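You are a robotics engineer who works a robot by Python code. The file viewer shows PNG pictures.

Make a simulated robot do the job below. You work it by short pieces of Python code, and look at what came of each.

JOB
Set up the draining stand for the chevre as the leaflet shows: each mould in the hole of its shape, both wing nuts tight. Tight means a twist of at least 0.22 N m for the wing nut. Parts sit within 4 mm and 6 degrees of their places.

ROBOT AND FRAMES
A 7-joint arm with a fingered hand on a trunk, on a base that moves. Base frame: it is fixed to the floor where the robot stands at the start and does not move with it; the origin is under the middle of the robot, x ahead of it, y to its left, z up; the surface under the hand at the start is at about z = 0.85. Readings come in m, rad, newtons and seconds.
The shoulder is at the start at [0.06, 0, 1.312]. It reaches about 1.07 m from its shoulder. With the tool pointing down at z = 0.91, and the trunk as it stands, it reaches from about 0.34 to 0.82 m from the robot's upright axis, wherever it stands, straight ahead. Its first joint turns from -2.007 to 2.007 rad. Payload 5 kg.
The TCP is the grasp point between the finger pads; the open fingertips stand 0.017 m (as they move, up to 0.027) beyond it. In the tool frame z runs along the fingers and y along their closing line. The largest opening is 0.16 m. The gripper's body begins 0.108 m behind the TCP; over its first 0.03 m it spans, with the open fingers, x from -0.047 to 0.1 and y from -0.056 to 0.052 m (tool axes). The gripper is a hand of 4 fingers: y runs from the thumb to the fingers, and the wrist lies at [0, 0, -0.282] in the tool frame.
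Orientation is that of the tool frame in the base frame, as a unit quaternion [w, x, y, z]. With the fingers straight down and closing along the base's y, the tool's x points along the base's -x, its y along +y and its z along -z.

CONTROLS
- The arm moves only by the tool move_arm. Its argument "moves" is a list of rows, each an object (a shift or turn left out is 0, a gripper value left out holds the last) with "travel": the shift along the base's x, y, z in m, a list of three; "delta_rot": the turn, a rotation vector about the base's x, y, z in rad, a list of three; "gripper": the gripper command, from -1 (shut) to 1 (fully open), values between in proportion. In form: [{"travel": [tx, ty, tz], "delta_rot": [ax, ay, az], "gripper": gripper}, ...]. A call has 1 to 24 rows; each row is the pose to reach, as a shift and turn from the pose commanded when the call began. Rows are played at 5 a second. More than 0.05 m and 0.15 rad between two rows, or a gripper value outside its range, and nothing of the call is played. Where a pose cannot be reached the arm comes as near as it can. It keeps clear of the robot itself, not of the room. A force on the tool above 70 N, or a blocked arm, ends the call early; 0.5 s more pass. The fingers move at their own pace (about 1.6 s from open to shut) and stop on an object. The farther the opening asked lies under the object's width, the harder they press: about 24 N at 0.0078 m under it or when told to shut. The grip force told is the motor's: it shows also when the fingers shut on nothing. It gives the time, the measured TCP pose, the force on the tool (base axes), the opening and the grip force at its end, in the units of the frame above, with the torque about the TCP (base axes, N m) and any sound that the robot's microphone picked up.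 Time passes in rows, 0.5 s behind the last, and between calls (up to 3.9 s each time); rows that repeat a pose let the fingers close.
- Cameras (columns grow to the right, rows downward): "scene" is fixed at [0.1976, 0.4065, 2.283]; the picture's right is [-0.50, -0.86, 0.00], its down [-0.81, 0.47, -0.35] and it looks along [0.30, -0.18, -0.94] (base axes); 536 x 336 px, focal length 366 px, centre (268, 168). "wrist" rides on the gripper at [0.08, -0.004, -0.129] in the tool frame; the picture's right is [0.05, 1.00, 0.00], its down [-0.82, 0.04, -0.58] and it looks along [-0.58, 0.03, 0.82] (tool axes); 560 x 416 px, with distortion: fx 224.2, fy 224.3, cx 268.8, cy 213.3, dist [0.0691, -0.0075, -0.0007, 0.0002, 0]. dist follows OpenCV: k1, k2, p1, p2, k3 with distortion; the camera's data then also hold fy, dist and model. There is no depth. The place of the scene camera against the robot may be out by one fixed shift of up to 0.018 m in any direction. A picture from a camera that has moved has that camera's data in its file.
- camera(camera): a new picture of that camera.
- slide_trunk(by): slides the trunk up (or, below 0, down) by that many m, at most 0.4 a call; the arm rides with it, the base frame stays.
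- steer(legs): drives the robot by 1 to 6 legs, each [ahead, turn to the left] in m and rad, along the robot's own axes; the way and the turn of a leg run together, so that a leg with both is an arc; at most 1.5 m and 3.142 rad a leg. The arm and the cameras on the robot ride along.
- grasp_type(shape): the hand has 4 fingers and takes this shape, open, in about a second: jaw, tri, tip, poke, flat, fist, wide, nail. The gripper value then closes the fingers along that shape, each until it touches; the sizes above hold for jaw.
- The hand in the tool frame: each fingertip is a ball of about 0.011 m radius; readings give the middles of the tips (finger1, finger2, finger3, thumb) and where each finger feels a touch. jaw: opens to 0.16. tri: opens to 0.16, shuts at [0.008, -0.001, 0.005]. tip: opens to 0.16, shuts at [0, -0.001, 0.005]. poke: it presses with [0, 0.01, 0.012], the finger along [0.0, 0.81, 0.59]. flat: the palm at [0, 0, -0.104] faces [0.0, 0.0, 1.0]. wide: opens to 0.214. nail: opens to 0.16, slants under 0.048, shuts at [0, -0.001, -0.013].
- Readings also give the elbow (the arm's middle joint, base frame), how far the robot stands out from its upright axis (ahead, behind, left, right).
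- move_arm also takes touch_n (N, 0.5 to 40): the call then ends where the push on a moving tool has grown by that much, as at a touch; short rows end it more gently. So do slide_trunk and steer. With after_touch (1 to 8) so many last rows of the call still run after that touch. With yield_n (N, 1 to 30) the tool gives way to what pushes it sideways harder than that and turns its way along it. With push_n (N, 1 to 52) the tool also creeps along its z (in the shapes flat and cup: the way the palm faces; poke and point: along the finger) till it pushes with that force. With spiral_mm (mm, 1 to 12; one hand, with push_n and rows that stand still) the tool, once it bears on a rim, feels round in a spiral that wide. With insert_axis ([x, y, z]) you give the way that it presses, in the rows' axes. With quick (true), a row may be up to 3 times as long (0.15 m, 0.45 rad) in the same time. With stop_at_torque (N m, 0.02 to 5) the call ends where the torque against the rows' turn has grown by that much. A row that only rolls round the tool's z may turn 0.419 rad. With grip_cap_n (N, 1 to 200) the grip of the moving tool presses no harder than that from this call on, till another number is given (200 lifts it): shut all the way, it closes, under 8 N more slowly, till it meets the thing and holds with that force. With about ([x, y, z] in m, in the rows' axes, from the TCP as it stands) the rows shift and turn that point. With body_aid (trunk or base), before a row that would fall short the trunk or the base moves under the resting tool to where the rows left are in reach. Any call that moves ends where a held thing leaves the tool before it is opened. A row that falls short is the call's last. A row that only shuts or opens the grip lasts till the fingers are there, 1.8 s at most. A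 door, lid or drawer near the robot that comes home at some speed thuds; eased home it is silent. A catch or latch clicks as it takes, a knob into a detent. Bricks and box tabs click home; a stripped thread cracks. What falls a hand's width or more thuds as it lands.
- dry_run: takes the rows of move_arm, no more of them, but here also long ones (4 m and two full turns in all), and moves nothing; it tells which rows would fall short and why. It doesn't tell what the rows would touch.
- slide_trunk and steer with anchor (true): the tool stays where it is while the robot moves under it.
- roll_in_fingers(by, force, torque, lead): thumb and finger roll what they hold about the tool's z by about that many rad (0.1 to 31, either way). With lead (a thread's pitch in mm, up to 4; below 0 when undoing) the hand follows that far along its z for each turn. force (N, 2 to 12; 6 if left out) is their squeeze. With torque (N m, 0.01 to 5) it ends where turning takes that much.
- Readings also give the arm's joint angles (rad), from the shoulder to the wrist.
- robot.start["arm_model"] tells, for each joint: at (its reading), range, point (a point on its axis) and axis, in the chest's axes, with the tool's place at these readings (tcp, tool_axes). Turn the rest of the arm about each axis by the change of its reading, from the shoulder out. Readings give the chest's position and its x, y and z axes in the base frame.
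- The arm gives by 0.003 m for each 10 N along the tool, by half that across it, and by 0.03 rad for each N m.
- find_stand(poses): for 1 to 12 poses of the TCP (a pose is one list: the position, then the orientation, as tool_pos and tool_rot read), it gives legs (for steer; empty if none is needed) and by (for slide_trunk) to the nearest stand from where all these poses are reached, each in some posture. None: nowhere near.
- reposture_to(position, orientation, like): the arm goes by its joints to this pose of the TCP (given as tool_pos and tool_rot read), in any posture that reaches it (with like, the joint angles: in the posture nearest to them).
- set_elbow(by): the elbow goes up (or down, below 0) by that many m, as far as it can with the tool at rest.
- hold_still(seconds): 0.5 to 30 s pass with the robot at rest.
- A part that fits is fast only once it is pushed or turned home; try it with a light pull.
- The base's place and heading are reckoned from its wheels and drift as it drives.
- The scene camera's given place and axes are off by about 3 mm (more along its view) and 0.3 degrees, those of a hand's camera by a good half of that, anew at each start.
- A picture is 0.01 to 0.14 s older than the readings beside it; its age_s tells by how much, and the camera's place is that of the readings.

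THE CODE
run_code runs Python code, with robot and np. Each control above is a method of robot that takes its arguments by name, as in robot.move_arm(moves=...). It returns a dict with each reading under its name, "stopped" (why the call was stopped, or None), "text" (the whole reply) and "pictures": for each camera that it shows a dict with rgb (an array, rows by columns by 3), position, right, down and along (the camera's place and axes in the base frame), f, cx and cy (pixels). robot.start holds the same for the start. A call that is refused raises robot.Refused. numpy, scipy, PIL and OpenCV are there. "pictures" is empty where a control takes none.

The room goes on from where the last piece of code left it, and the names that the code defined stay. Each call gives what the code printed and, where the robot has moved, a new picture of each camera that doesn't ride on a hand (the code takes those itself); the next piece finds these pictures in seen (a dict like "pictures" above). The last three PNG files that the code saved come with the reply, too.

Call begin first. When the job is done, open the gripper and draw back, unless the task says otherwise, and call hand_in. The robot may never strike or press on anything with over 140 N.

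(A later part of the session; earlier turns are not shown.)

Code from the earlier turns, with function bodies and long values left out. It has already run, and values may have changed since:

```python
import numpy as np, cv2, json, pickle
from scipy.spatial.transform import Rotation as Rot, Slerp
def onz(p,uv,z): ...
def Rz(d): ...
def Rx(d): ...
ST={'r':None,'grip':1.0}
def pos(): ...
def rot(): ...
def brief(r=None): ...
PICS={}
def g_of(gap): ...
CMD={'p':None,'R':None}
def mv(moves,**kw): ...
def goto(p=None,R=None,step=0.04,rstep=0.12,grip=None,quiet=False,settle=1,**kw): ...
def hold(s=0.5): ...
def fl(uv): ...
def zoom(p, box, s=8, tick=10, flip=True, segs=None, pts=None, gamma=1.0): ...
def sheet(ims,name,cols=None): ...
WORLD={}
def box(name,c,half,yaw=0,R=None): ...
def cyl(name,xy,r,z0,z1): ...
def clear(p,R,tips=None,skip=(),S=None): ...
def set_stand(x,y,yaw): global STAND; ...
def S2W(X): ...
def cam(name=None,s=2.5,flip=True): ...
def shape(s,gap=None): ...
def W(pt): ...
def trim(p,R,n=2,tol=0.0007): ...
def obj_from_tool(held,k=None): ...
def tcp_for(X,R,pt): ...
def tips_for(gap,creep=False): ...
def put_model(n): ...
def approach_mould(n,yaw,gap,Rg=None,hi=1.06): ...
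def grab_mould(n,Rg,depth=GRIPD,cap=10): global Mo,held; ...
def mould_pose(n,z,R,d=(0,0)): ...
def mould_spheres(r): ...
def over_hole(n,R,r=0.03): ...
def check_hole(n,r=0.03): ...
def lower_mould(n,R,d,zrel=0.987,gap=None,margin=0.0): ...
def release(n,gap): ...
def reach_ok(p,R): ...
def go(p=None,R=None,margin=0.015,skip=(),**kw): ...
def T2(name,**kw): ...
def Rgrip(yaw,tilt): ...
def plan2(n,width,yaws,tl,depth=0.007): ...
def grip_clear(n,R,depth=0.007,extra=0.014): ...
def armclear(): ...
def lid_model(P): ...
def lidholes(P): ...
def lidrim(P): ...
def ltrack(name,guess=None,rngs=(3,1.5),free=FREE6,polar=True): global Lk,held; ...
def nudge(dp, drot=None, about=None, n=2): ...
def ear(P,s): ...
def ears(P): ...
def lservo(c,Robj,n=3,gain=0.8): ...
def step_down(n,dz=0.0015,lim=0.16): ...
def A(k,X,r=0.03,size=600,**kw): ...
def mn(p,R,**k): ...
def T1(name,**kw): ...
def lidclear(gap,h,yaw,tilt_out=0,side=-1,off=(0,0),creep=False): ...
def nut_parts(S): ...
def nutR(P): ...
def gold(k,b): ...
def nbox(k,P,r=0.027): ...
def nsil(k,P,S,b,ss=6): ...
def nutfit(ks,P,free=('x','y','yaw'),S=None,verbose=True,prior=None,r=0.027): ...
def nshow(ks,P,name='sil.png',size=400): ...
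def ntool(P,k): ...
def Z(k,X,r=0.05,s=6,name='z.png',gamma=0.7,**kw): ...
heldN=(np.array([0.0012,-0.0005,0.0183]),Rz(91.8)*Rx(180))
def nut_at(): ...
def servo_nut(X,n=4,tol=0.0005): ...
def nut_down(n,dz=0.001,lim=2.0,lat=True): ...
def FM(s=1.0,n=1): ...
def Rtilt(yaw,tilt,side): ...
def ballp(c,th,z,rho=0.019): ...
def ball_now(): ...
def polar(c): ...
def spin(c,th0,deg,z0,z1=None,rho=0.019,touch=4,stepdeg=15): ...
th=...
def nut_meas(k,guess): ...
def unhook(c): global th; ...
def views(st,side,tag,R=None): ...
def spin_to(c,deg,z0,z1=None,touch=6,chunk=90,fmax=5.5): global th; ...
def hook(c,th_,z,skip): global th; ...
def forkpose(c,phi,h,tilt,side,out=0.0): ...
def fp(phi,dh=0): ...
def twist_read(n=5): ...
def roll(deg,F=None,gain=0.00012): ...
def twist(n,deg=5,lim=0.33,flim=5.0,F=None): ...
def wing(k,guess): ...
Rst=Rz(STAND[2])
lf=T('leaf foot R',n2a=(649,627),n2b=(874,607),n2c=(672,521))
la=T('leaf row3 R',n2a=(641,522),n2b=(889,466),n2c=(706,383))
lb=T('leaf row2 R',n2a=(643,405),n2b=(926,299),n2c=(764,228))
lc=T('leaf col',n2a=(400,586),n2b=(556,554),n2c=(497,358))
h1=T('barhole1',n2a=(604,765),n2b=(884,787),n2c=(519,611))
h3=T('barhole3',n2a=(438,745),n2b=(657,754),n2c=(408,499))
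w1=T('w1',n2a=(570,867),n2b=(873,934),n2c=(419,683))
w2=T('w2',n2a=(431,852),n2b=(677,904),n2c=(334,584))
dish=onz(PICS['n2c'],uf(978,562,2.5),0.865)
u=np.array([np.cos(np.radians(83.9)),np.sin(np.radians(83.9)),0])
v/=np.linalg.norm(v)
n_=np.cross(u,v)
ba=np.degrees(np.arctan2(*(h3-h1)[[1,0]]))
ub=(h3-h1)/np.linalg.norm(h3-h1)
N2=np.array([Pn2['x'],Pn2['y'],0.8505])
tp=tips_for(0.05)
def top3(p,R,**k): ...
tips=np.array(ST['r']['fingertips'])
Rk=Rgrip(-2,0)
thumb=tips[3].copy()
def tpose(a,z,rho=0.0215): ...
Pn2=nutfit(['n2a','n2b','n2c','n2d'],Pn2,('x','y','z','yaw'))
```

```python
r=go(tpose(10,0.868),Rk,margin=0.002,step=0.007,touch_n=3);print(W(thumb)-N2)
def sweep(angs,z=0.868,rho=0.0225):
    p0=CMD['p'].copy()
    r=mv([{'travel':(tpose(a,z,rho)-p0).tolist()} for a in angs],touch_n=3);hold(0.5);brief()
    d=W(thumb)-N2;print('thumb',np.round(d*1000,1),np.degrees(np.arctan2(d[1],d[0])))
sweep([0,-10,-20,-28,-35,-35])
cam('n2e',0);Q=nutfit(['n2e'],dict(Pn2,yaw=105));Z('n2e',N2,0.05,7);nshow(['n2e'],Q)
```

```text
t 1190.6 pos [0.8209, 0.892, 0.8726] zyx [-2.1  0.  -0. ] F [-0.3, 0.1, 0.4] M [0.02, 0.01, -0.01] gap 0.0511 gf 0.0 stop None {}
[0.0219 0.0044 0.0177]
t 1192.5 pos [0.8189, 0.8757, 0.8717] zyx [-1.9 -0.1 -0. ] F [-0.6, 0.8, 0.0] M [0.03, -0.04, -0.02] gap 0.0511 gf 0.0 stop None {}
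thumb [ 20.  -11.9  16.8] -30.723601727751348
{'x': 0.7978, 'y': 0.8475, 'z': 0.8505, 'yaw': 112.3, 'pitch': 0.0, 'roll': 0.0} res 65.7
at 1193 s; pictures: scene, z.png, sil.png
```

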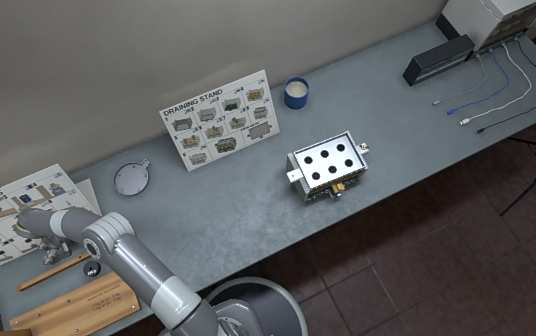

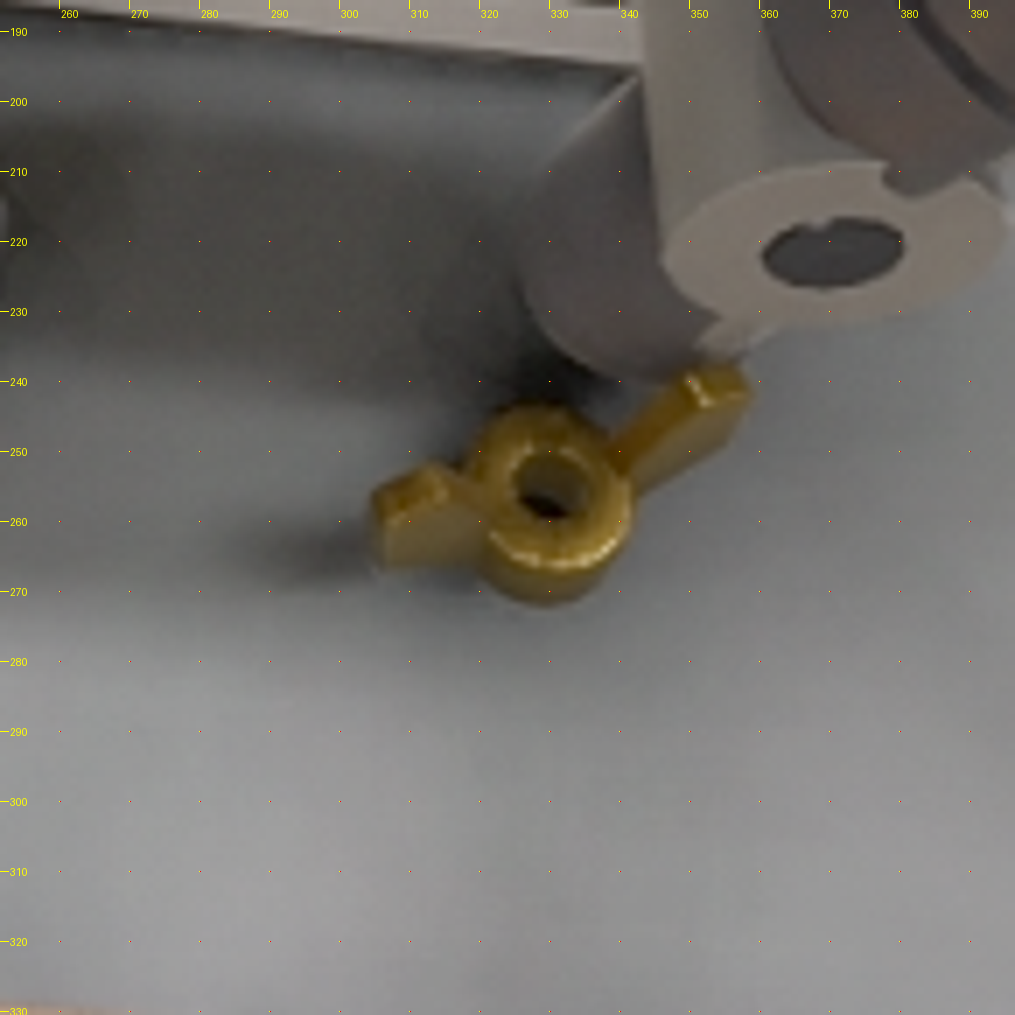

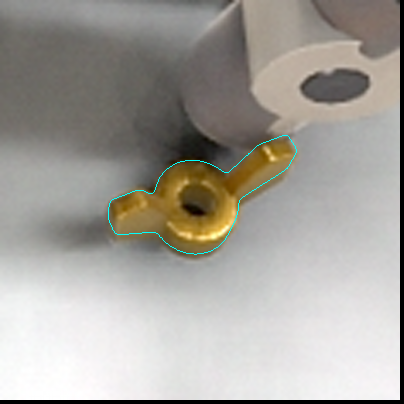

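```python
for i in range(6):
    err=Q['yaw']-82
    if err<2.5: break
    N2=np.array([Q['x'],Q['y'],0.8505]);d=W(thumb)-N2;a=np.degrees(np.arctan2(d[1],d[0]))
    tgt=ballp(N2,a-min(err,12),W(thumb)[2],0.0225);dp=tgt-W(thumb);dp[2]=0
    print('clear',mn(pos()+dp,Rk,skip=('table',)))
    nudge(dp,n=3);hold(0.5);cam('n2f',0);Q=nutfit(['n2f'],dict(Q,yaw=Q['yaw']-8));print(ST['r']['force'],ST['r'].get('touch'))
nshow(['n2f'],Q)
```

```text
clear ('leaf2', 0.0159)
{'x': 0.7969, 'y': 0.846, 'z': 0.8505, 'yaw': 103.0, 'pitch': 0.0, 'roll': 0.0} res 72.8
[0.1, 0.1, -0.5] None
clear ('bar', 0.0147)
{'x': 0.7961, 'y': 0.8452, 'z': 0.8505, 'yaw': 98.7, 'pitch': 0.0, 'roll': 0.0} res 93.7
[-0.7, -0.4, -0.4] None
clear ('bar', 0.011)
{'x': 0.7953, 'y': 0.8447, 'z': 0.8505, 'yaw': 90.9, 'pitch': 0.0, 'roll': 0.0} res 102.5
[-0.1, -0.1, 0.8] None
clear ('bar', 0.0088)
{'x': 0.7948, 'y': 0.8438, 'z': 0.8505, 'yaw': 83.5, 'pitch': 0.0, 'roll': 0.0} res 109.6
[-0.2, 0.1, -1.1] None
at 1198 s; pictures: scene, sil.png
```

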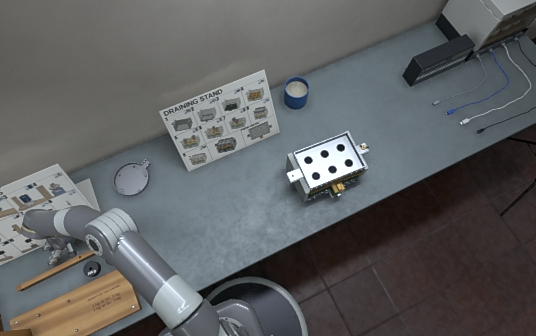

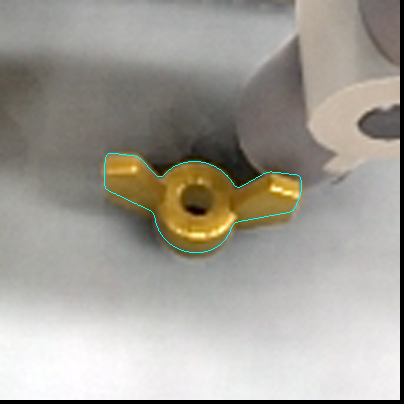

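```python
nudge([0.003,0,0]);goto(CMD['p']+[0,0,0.035],step=0.01,quiet=True)
Rn2=Rgrip(81.5-90,0);p=tcp_for([Q['x'],Q['y'],0.905],Rn2,[0,-0.001,0])
go(p,Rn2,margin=0.008,quiet=True);mv([{'gripper':g_of(0.047)}]*2);hold(0.5);cam('n2g',0);Q=nutfit(['n2g'],Q)
for phi in (78,80,82,84):
    R=Rgrip(phi-90,0);p=tcp_for([Q['x'],Q['y'],0.8705],R,[0,-0.001,0])
    print('pinch',phi,top3(p,R,tips=tips_for(0.048),skip=('table',)),top3(p,R,tips=tips_for(0.034,True),skip=('table',)))
nshow(['n2g'],Q,size=600)
```

```text
{'x': 0.794, 'y': 0.8454, 'z': 0.8505, 'yaw': 82.2, 'pitch': 0.0, 'roll': 0.0} res 30.8
pinch 78 [('leaf2', 14), ('bar', 19), ('leaf2foot', 20)] [('leaf2', 8), ('leaf2foot', 9), ('bar', 13)]
pinch 80 [('bar', 15), ('leaf2', 18), ('leaf2foot', 22)] [('bar', 10), ('leaf2', 11), ('leaf2foot', 12)]
pinch 82 [('bar', 10), ('leaf2', 22), ('leaf2foot', 25)] [('bar', 7), ('leaf2', 14), ('leaf2foot', 15)]
pinch 84 [('bar', 6), ('leaf2', 26), ('leaf2foot', 28)] [('bar', 3), ('leaf2', 16), ('leaf2foot', 18)]
at 1202 s; pictures: scene, sil.png
```

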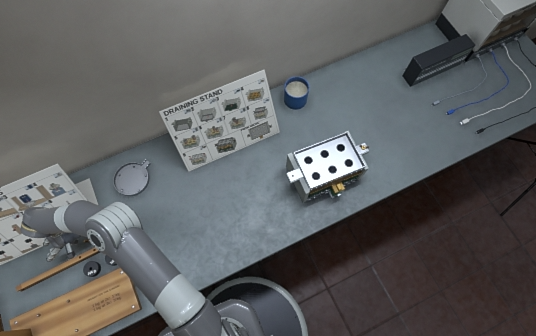

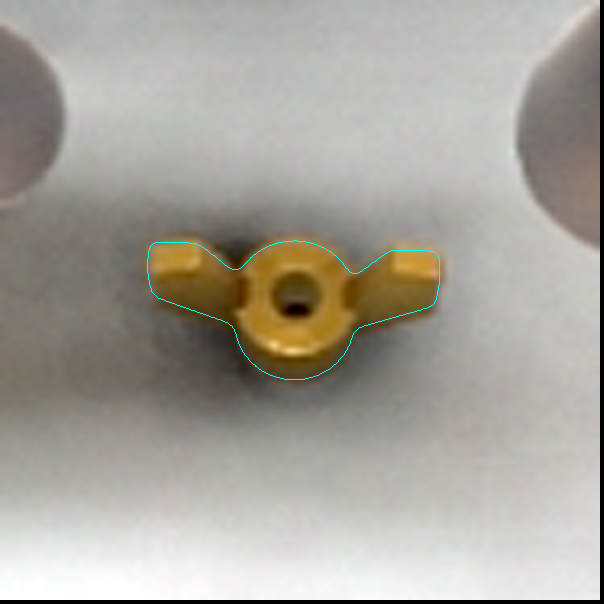

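```python
Rn2=Rgrip(80.8-90,0);pn2=tcp_for([Q['x'],Q['y'],0.8712],Rn2,[0,-0.001,0])
go(pn2+[0,0,0.012],Rn2,margin=0.006,step=0.008,touch_n=3,quiet=True);print(trim(pn2+[0,0,0.012],Rn2))
cam('n2h',0);Q=nutfit(['n2h'],Q);print(ntool(Q,'n2h'))
pn2=tcp_for([Q['x'],Q['y'],0.8712],Rn2,[0,-0.001,0])
e=pn2-pos();r=mv([{'travel':(e*f).tolist()} for f in (0.33,0.66,1,1)],touch_n=3);hold(0.5);brief()
cam('n2i',0);Q=nutfit(['n2i'],Q);print(ntool(Q,'n2i'))
Z('n2i',[Q['x'],Q['y'],0.86],0.05,7);
```

```text
[ 0.0012 -0.0005  0.0005]
{'x': 0.7935, 'y': 0.8443, 'z': 0.8505, 'yaw': 82.4, 'pitch': 0.0, 'roll': 0.0} res 92.8
(array([-0.9, -2.6, 32.2]), array([  88.5,   -0.2, -179.8]))
t 1206.7 pos [0.7943, 0.8459, 0.871] zyx [-9.1 -0.2  0.2] F [0.7, -0.6, 1.2] M [-0.04, -0.01, -0.01] gap 0.0461 gf 0.0 stop None {}
{'x': 0.7941, 'y': 0.8452, 'z': 0.8505, 'yaw': 82.8, 'pitch': 0.0, 'roll': 0.0} res 117.0
(array([ 0.2, -0.8, 20.5]), array([  88.1,   -0.2, -179.8]))
at 1207 s; pictures: scene, z.png
```

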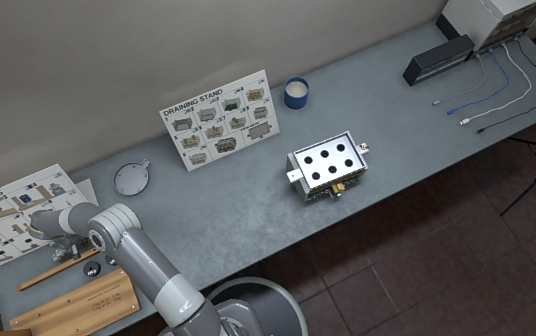

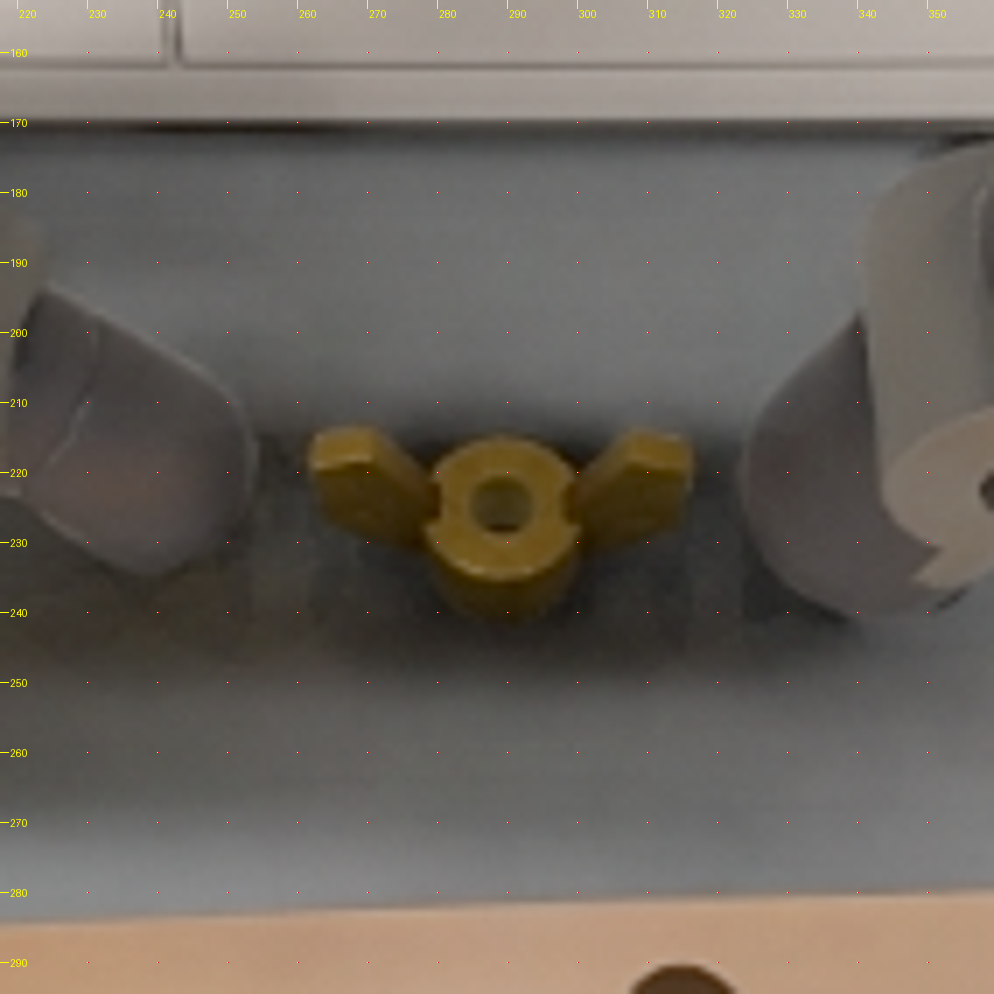

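```python
mv([{'gripper':g_of(0.040)}]*2,grip_cap_n=7)
mv([{'gripper':-1}]*4,grip_cap_n=7);brief()
t=ST['r'].get('touch');assert t and t[1] is not None and t[3] is not None
goto(CMD['p']+[0,0,0.048],step=0.008);hold(0.5);cam('n2j',0)
Q2=nutfit(['n2j'],obj_from_tool(heldN,'n2j'),('x','y','yaw'));print(ntool(Q2,'n2j'))
sheet([zoom(PICS[k],[235,150,310,225],s=10,gamma=0.7) for k in ('n2j','n1i')],'z.png',2)
```

```text
t 1209.4 pos [0.7943, 0.8459, 0.8709] zyx [-9.1 -0.2  0.2] F [-0.6, 0.2, 0.0] M [0.01, 0.01, 0.0] gap 0.0328 gf 7.0 stop None {'touch': [None, [0.0003, 0.0177, 0.0059], None, [-0.0002, -0.0178, 0.0049]]}
t 1211.4 pos [0.7946, 0.8444, 0.9196] zyx [-9.3  0.  -0.1] F [0.5, 0.2, -0.5] M [0.0, 0.03, -0.02] gap 0.0328 gf 6.9 stop None {'touch': [None, [-0.0001, 0.0176, 0.0065], None, [-0.0003, -0.0185, 0.0036]]}
{'x': 0.7934, 'y': 0.8448, 'z': 0.9012, 'yaw': 82.6, 'pitch': 0.1, 'roll': -0.0} res 46.9
(array([ 1.1,  0.4, 18.3]), array([ 88.2,   0. , 180. ]))
at 1212 s; pictures: scene, z.png
```

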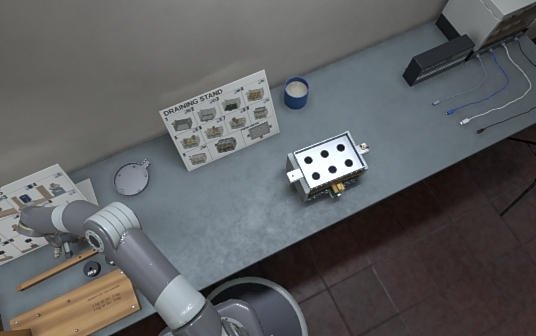

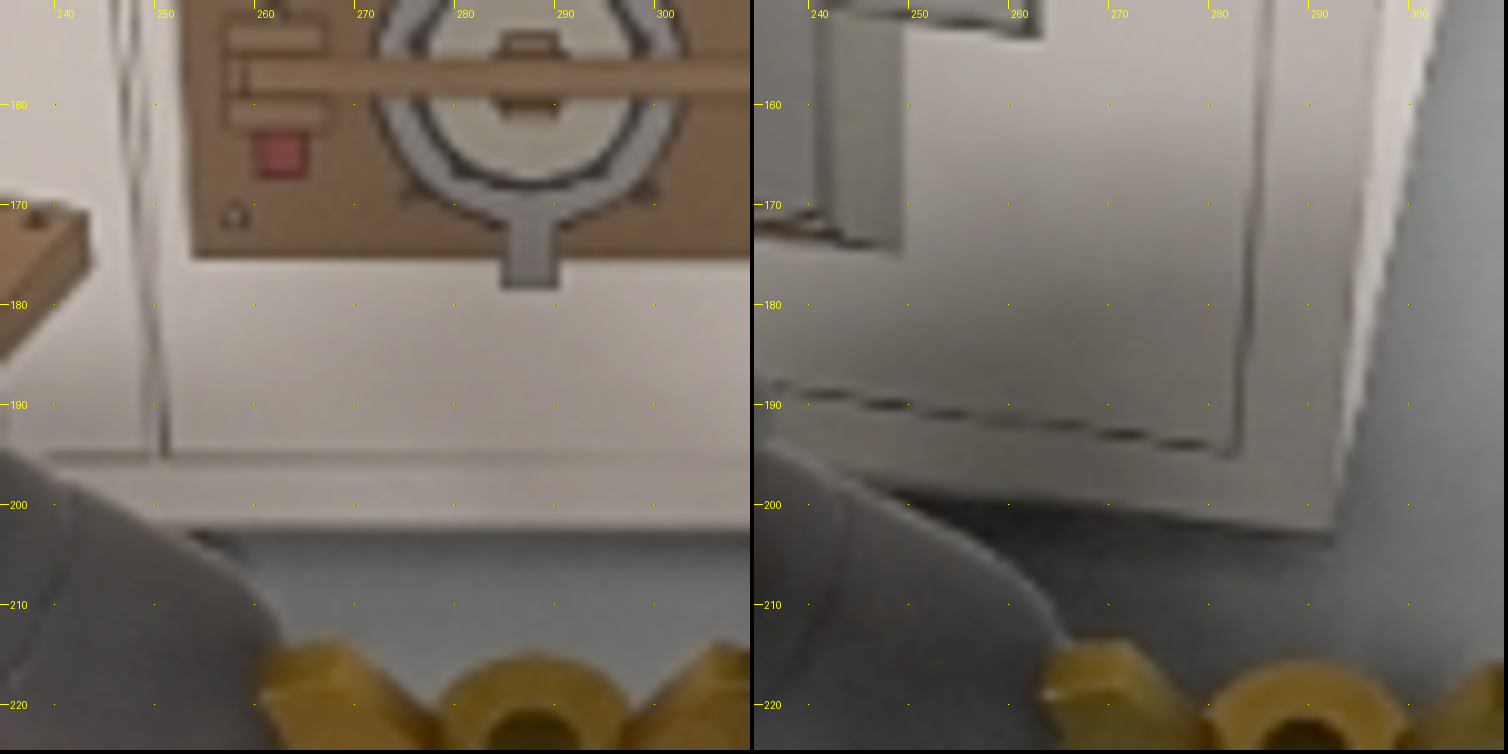

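```python
go([0.78,0.83,1.0],Rn2,margin=0.012,step=0.025,quiet=True)
go([0.66,0.55,1.08],Rgrip(-30,0),step=0.03,quiet=True)
stL=S2W([-0.005,0.1475,1.008]);Rs=Rgrip(STAND[2]-90,0);Rs2=Rgrip(STAND[2]-62,0)
go(stL+[0.02,0.10,0.07],Rs2,step=0.03);
ks=[]
for i,(a,dz) in enumerate([(0.06,0.04),(0.025,0.04),(0.0,0.08),(0.0,0.045)]):
    go(stL-Rs2.apply([a,0,0])+[0,0,dz],Rs2,margin=0.008,step=0.02,quiet=True);hold(0.5);cam(f'sL{i}',0);ks.append(f'sL{i}')
brief()
sheet([Z(k,stL-[0,0,0.005],0.022,10,None,pts=[stL,stL-[0,0,0.014]]) for k in ks],'z.png',2)
Q=nutfit(['sL3'],obj_from_tool(heldN,'sL3'),('x','y','yaw'));print(ntool(Q,'sL3'))
Q_=nutfit(['sL3'],Q,('x','y','yaw','pitch','roll'));print(ntool(Q_,'sL3'))
sheet([zoom(PICS[k],[250,200,330,260],s=9,gamma=0.7) for k in ('sL3','sR4')],'z2.png',2)
```

```text
t 1219.3 pos [0.5738, 0.171, 1.0753] zyx [-71.9   0.1   0.2] F [-0.6, 0.5, 0.1] M [-0.03, -0.01, -0.02] gap 0.0328 gf 6.9 stop None {'touch': [None, [0.0002, 0.018, 0.0063], None, [0.0001, -0.0179, 0.0043]]}
t 1226.2 pos [0.5538, 0.0694, 1.0529] zyx [-71.9   0.1   0.3] F [-0.7, -0.4, -0.3] M [0.02, 0.01, 0.02] gap 0.032 gf 6.6 stop None {'touch': [None, [0.0006, 0.0182, 0.0059], None, [0.0008, -0.0184, 0.0039]]}
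{'x': 0.5541, 'y': 0.0693, 'z': 1.0346, 'yaw': 20.1, 'pitch': -0.0, 'roll': 0.3} res 60.4
(array([-0.3,  0.3, 18.3]), array([  88.,   -0., -180.]))
{'x': 0.5541, 'y': 0.0687, 'z': 1.0346, 'yaw': 18.9, 'pitch': 1.5, 'roll': -2.7} res 56.7
(array([-0.8,  0. , 18.3]), array([ 89.2,  -1.5, 177. ]))
at 1226 s; pictures: scene, z.png, z2.png
```

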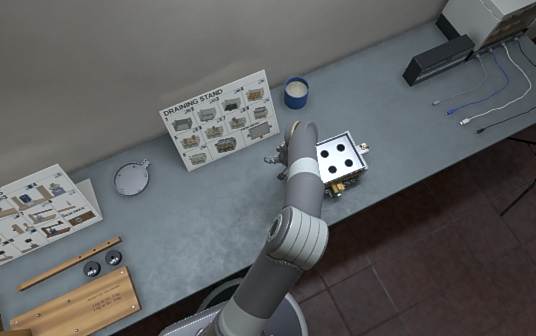

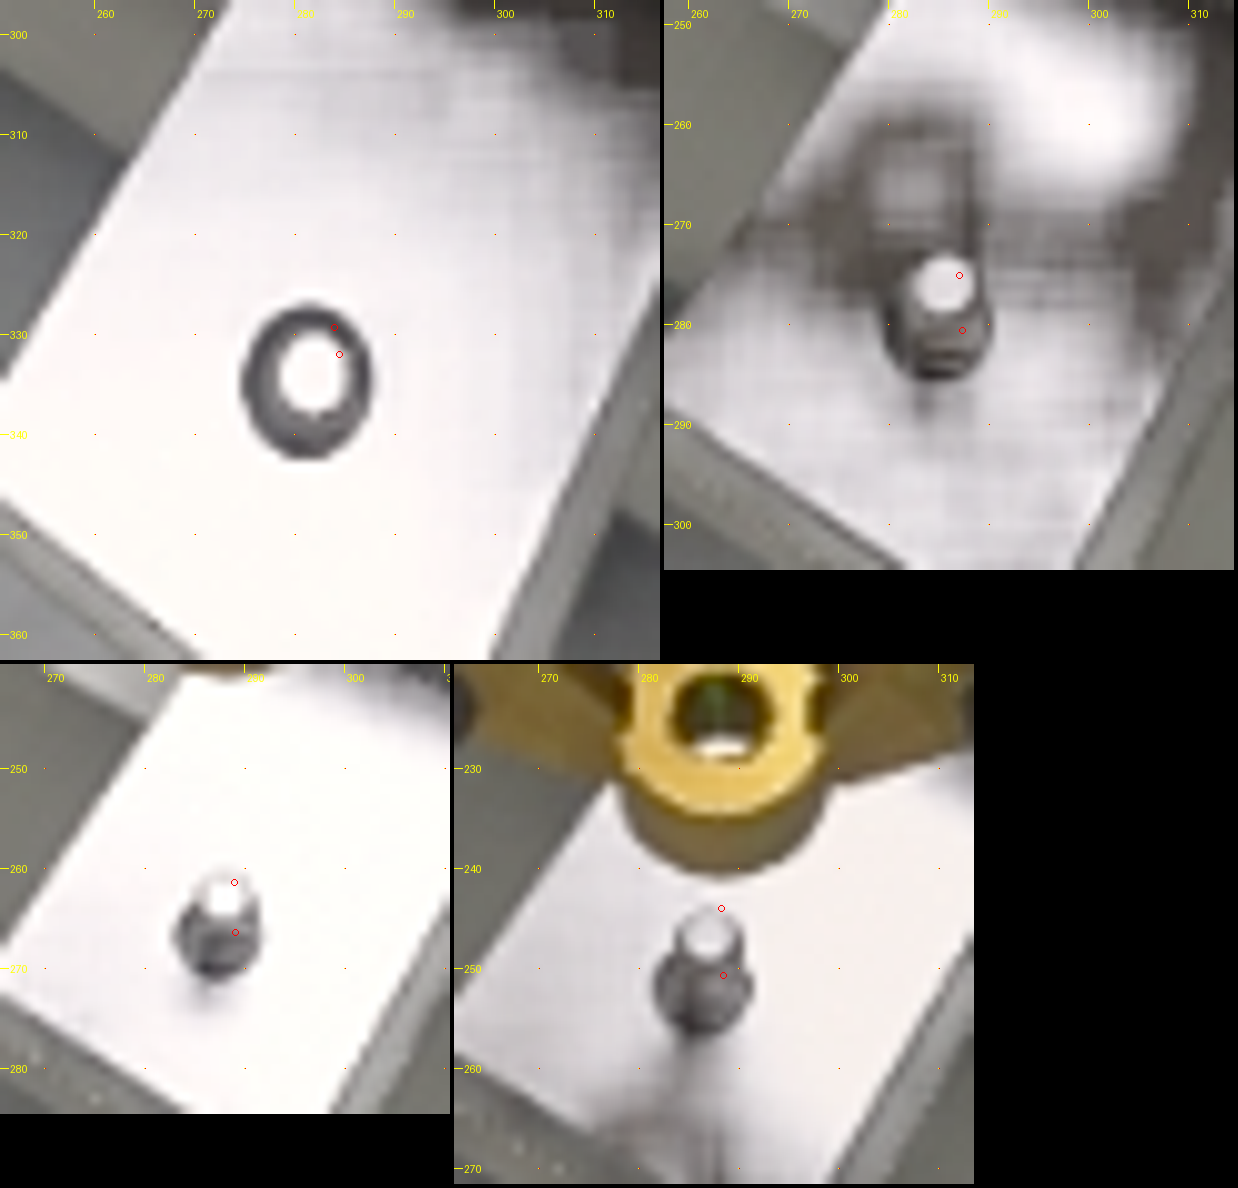

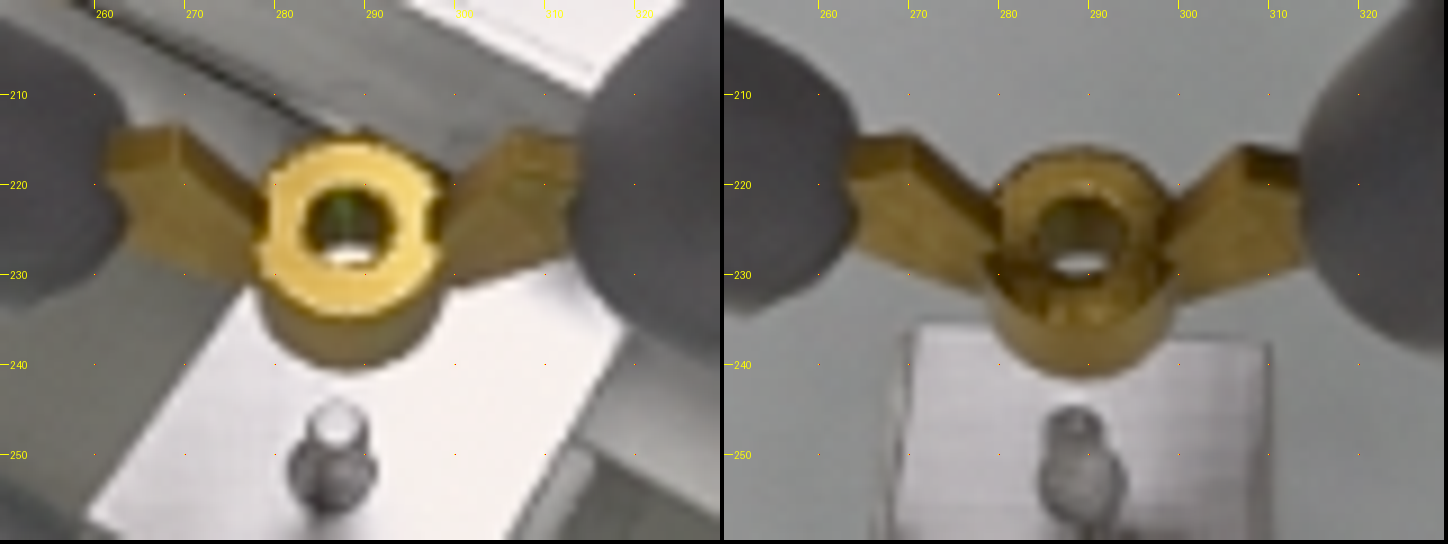

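```python
obs=dict(sL0=(281.8,334.0),sL1=(285.6,276.0),sL2=(288.0,262.5),sL3=(287.0,246.6))
sL=T1('studL',**obs);print(sL-stL)
pts=np.array([onz(PICS[k],fl(np.array(uv)),1.0085) for k,uv in obs.items()]);print(np.round(1000*(pts-stL),1))
tg=np.r_[((pts.mean(0)+sL)/2)[:2],1.008];print(tg)
heldN=(np.array([-0.0001,0.0002,0.0193]),Rz(88.5)*Rx(180))
p=tg+[0,0,0.007]-Rs2.apply(heldN[0])
go(p,Rs2,margin=0.002,step=0.005,skip=('studL',));servo_nut(tg+[0,0,0.007])
F0=np.array([0,0,-0.2]);M0=np.zeros(3)
print(nut_down(5,0.0012))
cam('sL5',0);Z('sL5',tg,0.035,10,pts=[tg,nut_at(),tg-[0,0,0.014]]);
```

```text
studL [0.5547 0.071  1.0102] [[-0.3, 0.8], [0.0, -1.4], [0.2, -0.4], [0.0, 1.1]]
[0.0002 0.0025 0.0022]
[[0.3 2.8 0.5]
 [0.8 1.1 0.5]
 [0.4 1.5 0.5]
 [0.1 2.7 0.5]]
[0.5548 0.0708 1.008 ]
t 1227.2 pos [0.5536, 0.0702, 1.0335] zyx [-72.    0.1   0.3] F [0.0, 0.0, 0.9] M [0.01, -0.01, -0.02] gap 0.032 gf 7.0 stop None {'touch': [None, [0.0006, 0.0182, 0.006], None, [0.0003, -0.0184, 0.0043]]}
err [ 0.4 -0.   0.4]
nut-stud [ 0.2 -0.2  5.6] dF [ 0.   0.1 -0.1] dM [ 0.049  0.009 -0.01 ] gap 0.032 []
nut-stud [-0.3  1.1  4.5] dF [ 0.  -0.1 -0.5] dM [ 0.012 -0.008  0.07 ] gap 0.032 []
nut-stud [-1.  -0.5  3.1] dF [-0.2 -0.  -0.1] dM [-0.006 -0.021 -0.01 ] gap 0.032 []
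nut-stud [-0.3  0.3  0.2] dF [ 0.1 -0.1 -0.2] dM [-0.007  0.039  0.01 ] gap 0.0319 []
nut-stud [-0.4  0.1 -0.6] dF [ 0.  -0.  -0.1] dM [ 0.013  0.043 -0.04 ] gap 0.0323 []
True
at 1236 s; pictures: scene, z.png
```

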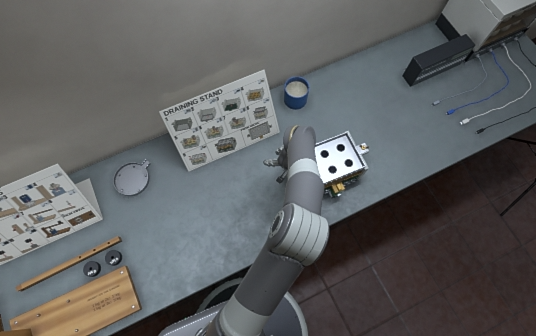

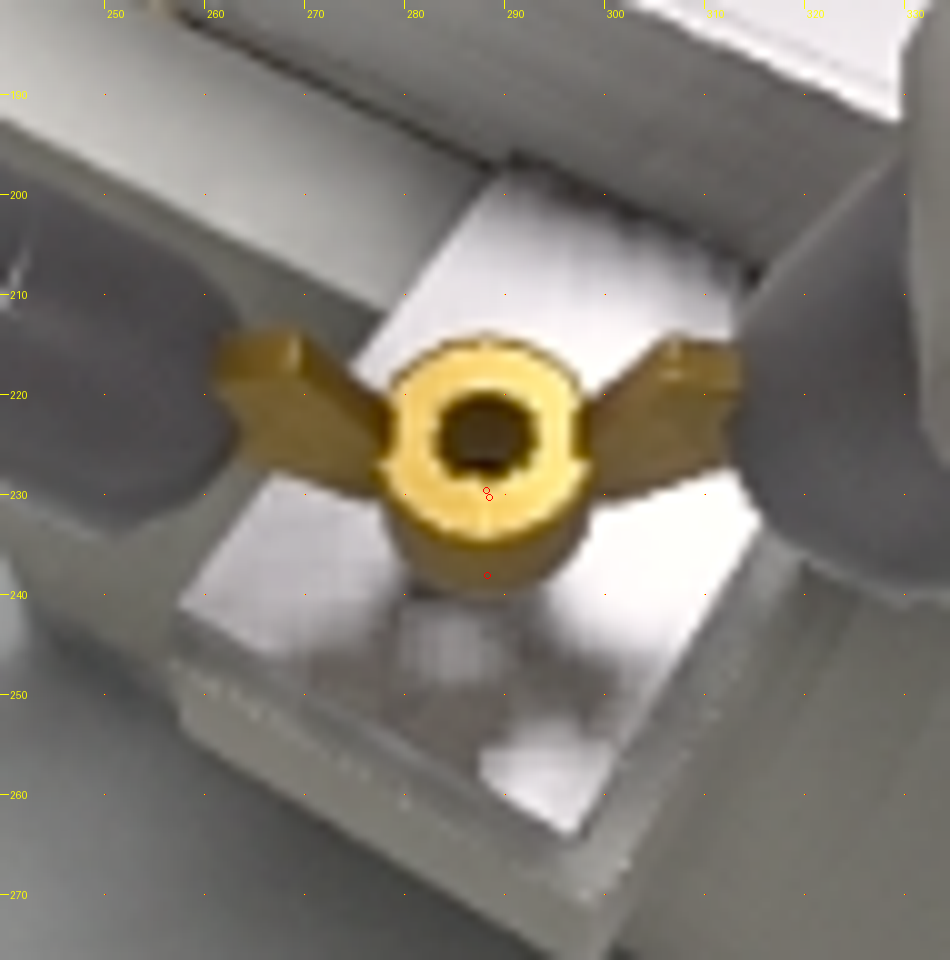

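```python
print(nut_down(12,0.0008,lim=2.0,lat=False))
cam('sL6',0);Z('sL6',tg,0.035,10,pts=[tg,nut_at(),tg-[0,0,0.014]]);brief();print(mn(pos(),rot(),skip=('studL',)))
```

```text
nut-stud [-0.4  0.1 -0.6] dF [ 0.3 -0.4  0.1] dM [ 0.    0.   -0.02] gap 0.0323 []
nut-stud [-0.3 -0.5 -3.4] dF [ 0.4 -0.  -0.2] dM [ 0.013 -0.018 -0.01 ] gap 0.0323 []
nut-stud [-0.3 -0.5 -3.4] dF [-0.1 -0.1 -0.4] dM [0. 0. 0.] gap 0.0323 []
nut-stud [ 0.3  1.1 -2.4] dF [-0.1 -0.1 -0.1] dM [ 0.013 -0.018  0.01 ] gap 0.0323 []
nut-stud [ 0.4  0.9 -2.7] dF [ 0.1 -0.  -0.2] dM [-0.003  0.02   0.01 ] gap 0.0323 []
nut-stud [ 0.6 -0.4 -3.6] dF [-0.1 -0.2 -0. ] dM [ 0.023 -0.016  0.02 ] gap 0.0323 []
nut-stud [ 1.1 -0.8 -5. ] dF [-0.1 -0.1 -0.1] dM [0.024 0.035 0.   ] gap 0.0323 []
nut-stud [ 1.1 -0.8 -5. ] dF [-0.3 -0.2 -0. ] dM [-0.028  0.046 -0.05 ] gap 0.0323 []
nut-stud [-0.3 -0.9 -6.3] dF [-0.8 -0.7  0.2] dM [0.005 0.031 0.03 ] gap 0.0332 []
nut-stud [ 0.9 -0.8 -7.9] dF [-0.7 -1.8  0.9] dM [0.006 0.021 0.   ] gap 0.0334 []
nut-stud [ 1.  -0.5 -9.6] dF [-0.6 -1.6  0.3] dM [ 0.01   0.002 -0.01 ] gap 0.034 []
nut-stud [ 1.  -0.5 -9.6] dF [-0.6 -1.9  0.6] dM [ 0.007 -0.1   -0.01 ] gap 0.034 []
True
t 1255.1 pos [0.5555, 0.0701, 1.0177] zyx [-71.9  -0.1   0.2] F [-1.7, -2.1, 0.1] M [-0.01, -0.1, -0.01] gap 0.034 gf 6.8 stop None {'touch': [None, [-0.0001, 0.0176, 0.0059], None, [-0.0003, -0.0181, 0.004]]}
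('lid', 0.0083)
at 1255 s; pictures: scene, z.png
```

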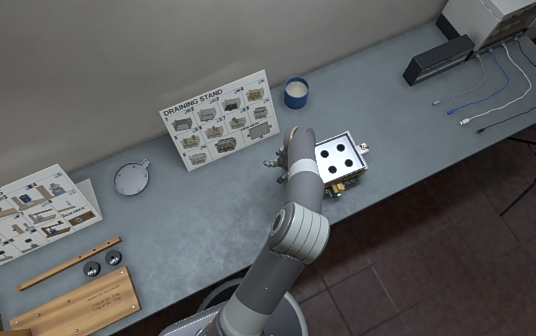

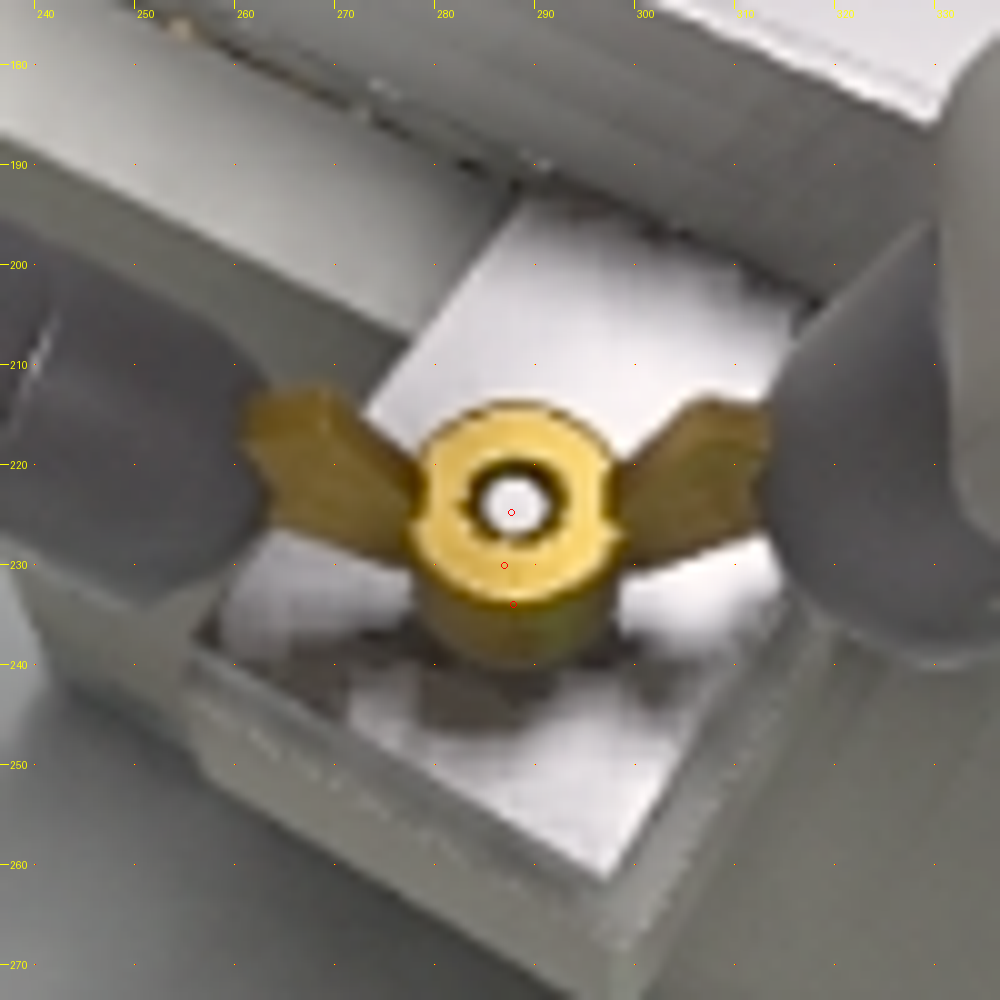

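```python
nudge(Rst.apply([-0.0002,-0.0005,-0.0003]))
ax=np.r_[tg[:2],1.0]
for i in range(3):
    nudge([0,0,-0.0002],Rz(-9.3),about=ax);F,M=FM(0.6,2)
    print(np.round(1000*Rst.inv().apply(nut_at()-tg),1),np.round(F,1),np.round(M,3),ST['r']['finger_gap'],ST['r'].get('touch'),mn(pos(),rot(),skip=('studL',)))
mv([{'gripper':g_of(0.042)}]*3);brief()
goto(CMD['p']+[0,0,0.03],step=0.008,quiet=True)
mv([{'gripper':g_of(0.085)}]*4,grip_cap_n=200)
ks=views(stL,1,'a')
Pl=nutfit(ks,dict(x=tg[0],y=tg[1],z=1.0005,yaw=-10,pitch=0,roll=0),('x','y','z','yaw'))
Q=nutfit(ks,Pl,('x','y','z','yaw','pitch','roll'))
nshow(ks,Pl)
```

```text
[ 0.9 -0.6 -9.9] [-0.3 -1.2  1.8] [ 0.009 -0.024  0.03 ] 0.0341 [None, [0.0, 0.0183, 0.0061], None, [0.0005, -0.018, 0.0036]] ('standearL', 0.0093)
[  1.2  -1.2 -10.2] [-1.  -1.   3.1] [ 0.002 -0.01   0.   ] 0.0341 [None, [-0.0004, 0.0176, 0.0059], None, [-0.0006, -0.0176, 0.0037]] ('standearL', 0.0096)
[  0.8  -1.  -10.4] [ 0.  -0.7  3.2] [ 0.014 -0.053  0.04 ] 0.0344 [None, [-0.0006, 0.0192, 0.0055], None, [-0.0003, -0.018, 0.0026]] ('lid', 0.0053)
t 1262.7 pos [0.5544, 0.0695, 1.0164] zyx [-100.     0.1    0.2] F [0.2, -1.0, 0.6] M [0.03, -0.01, -0.03] gap 0.0427 gf 0.1 stop None {}
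{'x': 0.5546, 'y': 0.0691, 'z': 0.9982, 'yaw': -7.8, 'pitch': 0.0, 'roll': 0.0} res 88.8
{'x': 0.5545, 'y': 0.0688, 'z': 0.9982, 'yaw': -8.1, 'pitch': 0.7, 'roll': -1.7} res 87.5
at 1270 s; pictures: scene, sil.png
```

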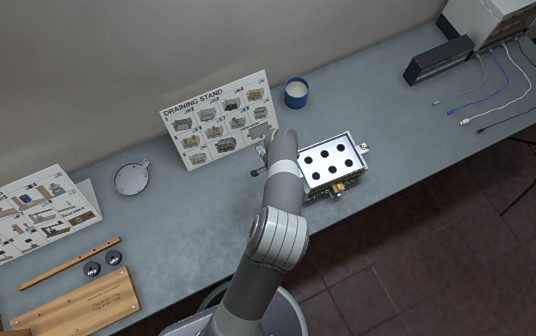

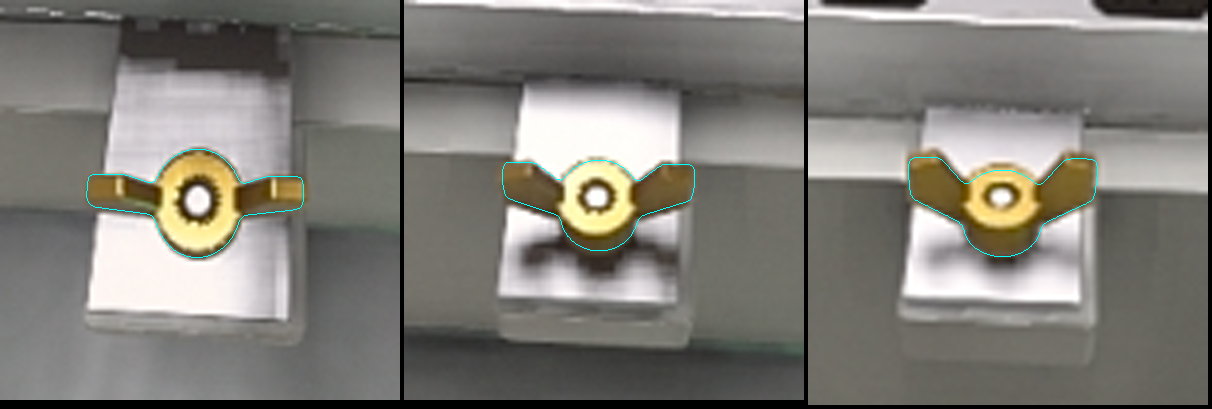

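```python
cL=np.array([0.5546,0.0694])
go(stL+Rst.apply([0,0.02,0.06]),Rs,margin=0.008,quiet=True);hold(0.5)
tips=np.array(ST['r']['fingertips']);tip2=tips[1].copy();print(tips)
Rp=Rtilt(STAND[2]-90,15,1)
for z in (1.015,1.010):
    print(z,[mn(ballp(cL,th,z)-Rp.apply(tips[1]),Rp,tips=tips,skip=('studL',)) for th in range(0,360,45)])
r=robot.dry_run(moves=[{'travel':(ballp(cL,th,1.015)-Rp.apply(tips[1])-CMD['p']).tolist(),'delta_rot':(Rp*CMD['R'].inv()).as_rotvec().tolist()} for th in range(0,360,45)]);print(r['text'])
assert 'every row is in reach' in r['text']
hook(cL,82,1.015,('studL',))
ok=spin_to(cL,720,1.015,1.0135);print(ok,th)
cam('b0',0);Z('b0',tg,0.05,6);
```

```text
[[ 0.0302  0.1257 -0.0148]
 [ 0.0001  0.0533  0.0057]
 [-0.0297  0.1242 -0.0152]
 [ 0.     -0.0559  0.0045]]
1.015 [('standearL', 0.0112), ('standearL', 0.0112), ('standearL', 0.0112), ('standearL', 0.0112), ('standearL', 0.0112), ('lid', 0.0099), ('lid', 0.0067), ('standearL', 0.0112)]
1.01 [('standearL', 0.0062), ('standearL', 0.0062), ('standearL', 0.0062), ('standearL', 0.0062), ('standearL', 0.0062), ('lid', 0.0061), ('lid', 0.0061), ('standearL', 0.0062)]
every row is in reach
fingertips at the last pose, as now bent (base frame): [[0.645, 0.077, 1.026], [0.568, 0.056, 1.013], [0.634, 0.02, 1.042], [0.461, 0.075, 1.015]]
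hook (np.float64(20.7), np.float64(81.0), np.float64(1.0145)) None
spin 90 ball (np.float64(19.3), np.float64(1.0), np.float64(1.0143)) F [0.5, 2.6, -0.2] touch [None, [-0.0078, 0.0496, 0.0087], None, None] stop None []
spin 90 ball (np.float64(18.6), np.float64(-97.0), np.float64(1.0127)) F [2.5, -0.3, 0.3] touch [None, [0.004, 0.0457, 0.005], None, None] stop None []
spin 90 ball (np.float64(23.8), np.float64(172.0), np.float64(1.0146)) F [-1.4, -1.9, 1.0] touch [None, [0.0057, 0.0651, -0.0013], None, None] stop None []
spin 90 ball (np.float64(19.8), np.float64(87.0), np.float64(1.0129)) F [-1.6, 0.7, 1.1] touch [None, [-0.0061, 0.0661, 0.0031], None, None] stop None []
spin 90 ball (np.float64(21.4), np.float64(-4.0), np.float64(1.0136)) F [-0.8, 2.1, -0.3] touch [None, [-0.0081, 0.0496, 0.0084], None, None] stop None []
spin 90 ball (np.float64(18.8), np.float64(-99.0), np.float64(1.0134)) F [1.7, -0.2, 0.1] touch [None, [0.0048, 0.0453, 0.0048], None, None] stop None []
spin 90 ball (np.float64(24.4), np.float64(172.0), np.float64(1.0145)) F [-1.4, -3.5, 1.0] touch [None, [0.0066, 0.0655, -0.0011], None, None] stop None []
spin 90 ball (np.float64(19.8), np.float64(89.0), np.float64(1.0128)) F [-1.8, 0.9, 0.3] touch [None, [-0.006, 0.064, 0.003], None, None] stop None []
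True -638
at 1295 s; pictures: scene, z.png
```

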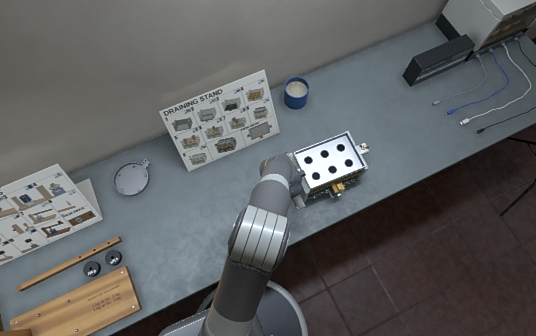

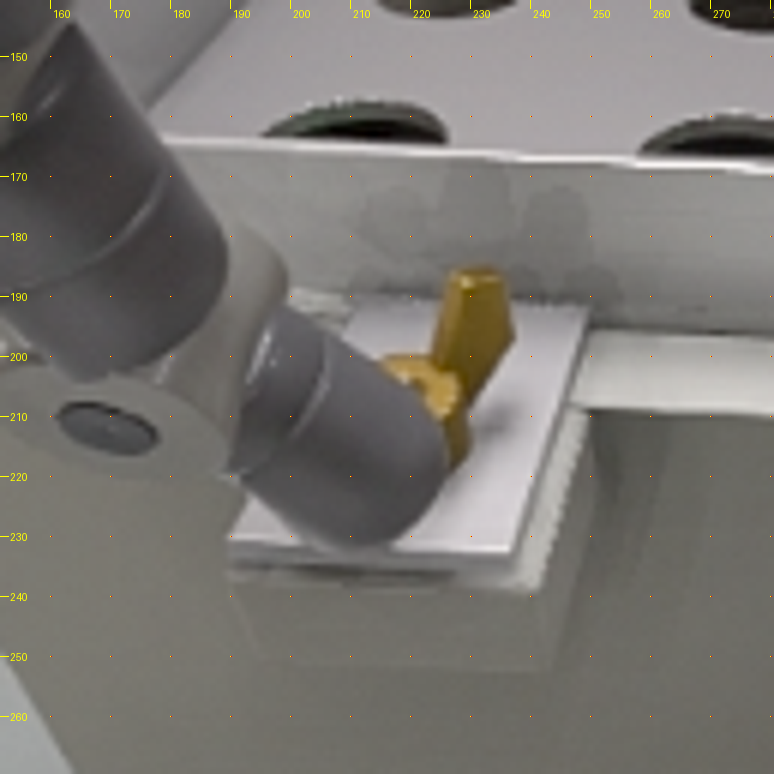

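```python
ok=spin_to(cL,1260,1.0135,1.0105,touch=5.5,fmax=5.2);print(ok,th);brief()
cam('b1',0);Z('b1',tg,0.05,6);
```

```text
spin 90 ball (np.float64(19.7), np.float64(-3.0), np.float64(1.0122)) F [-0.3, 1.9, 0.0] touch [None, [-0.0075, 0.0507, 0.0096], None, None] stop None []
spin 90 ball (np.float64(18.0), np.float64(-101.0), np.float64(1.0124)) F [2.7, -0.9, -1.0] touch [None, [0.0053, 0.0455, 0.0052], None, None] stop None []
spin 90 ball (np.float64(23.6), np.float64(171.0), np.float64(1.0126)) F [-1.4, -1.8, 2.1] touch [None, [0.0066, 0.0623, -0.0014], None, None] stop None []
spin 90 ball (np.float64(20.4), np.float64(86.0), np.float64(1.0126)) F [-1.8, 1.6, 0.7] touch [None, [-0.0058, 0.0639, 0.0044], None, None] stop None []
spin 90 ball (np.float64(19.4), np.float64(-4.0), np.float64(1.011)) F [0.3, 2.6, 0.7] touch [None, [-0.0081, 0.0496, 0.0084], None, None] stop None []
spin 90 ball (np.float64(19.2), np.float64(-96.0), np.float64(1.013)) F [2.0, -0.1, 0.7] touch [None, [0.0039, 0.0466, 0.0046], None, None] stop None []
spin 90 ball (np.float64(24.2), np.float64(177.0), np.float64(1.0107)) F [-1.8, -2.1, 2.1] touch [None, [0.0077, 0.0645, -0.0009], None, None] stop None []
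spin 90 ball (np.float64(18.8), np.float64(90.0), np.float64(1.011)) F [-1.3, 1.3, -0.6] touch [None, [-0.0066, 0.0649, 0.004], None, None] stop None []
spin 90 ball (np.float64(27.7), np.float64(-3.0), np.float64(1.0108)) F [0.7, 0.6, 0.1] touch [None, [-0.0022, 0.0521, 0.0066], None, None] stop None []
spin 90 ball (np.float64(22.9), np.float64(-43.0), np.float64(1.0122)) F [5.3, -5.8, -1.2] touch [None, [0.007, 0.0509, -0.0001], None, None] stop stopped in row 5: the force on the tool changed by as much as was asked; the commanded pose now lies on the row's line, as far along as the tool got []
stopped after about 810
False -43.0
t 1318.0 pos [0.5208, 0.0648, 1.0173] zyx [-99.9   2.3 -15. ] F [5.3, -5.8, -1.2] M [-0.01, 0.0, -0.3] gap 0.0827 gf 0.0 stop stopped in row 5: the force on the tool changed by as much as was asked; the commanded pose now lies on the row's line, as far along as the tool got {'touch': [None, [0.007, 0.0509, -0.0001], None, None]}
at 1318 s; pictures: scene, z.png
```

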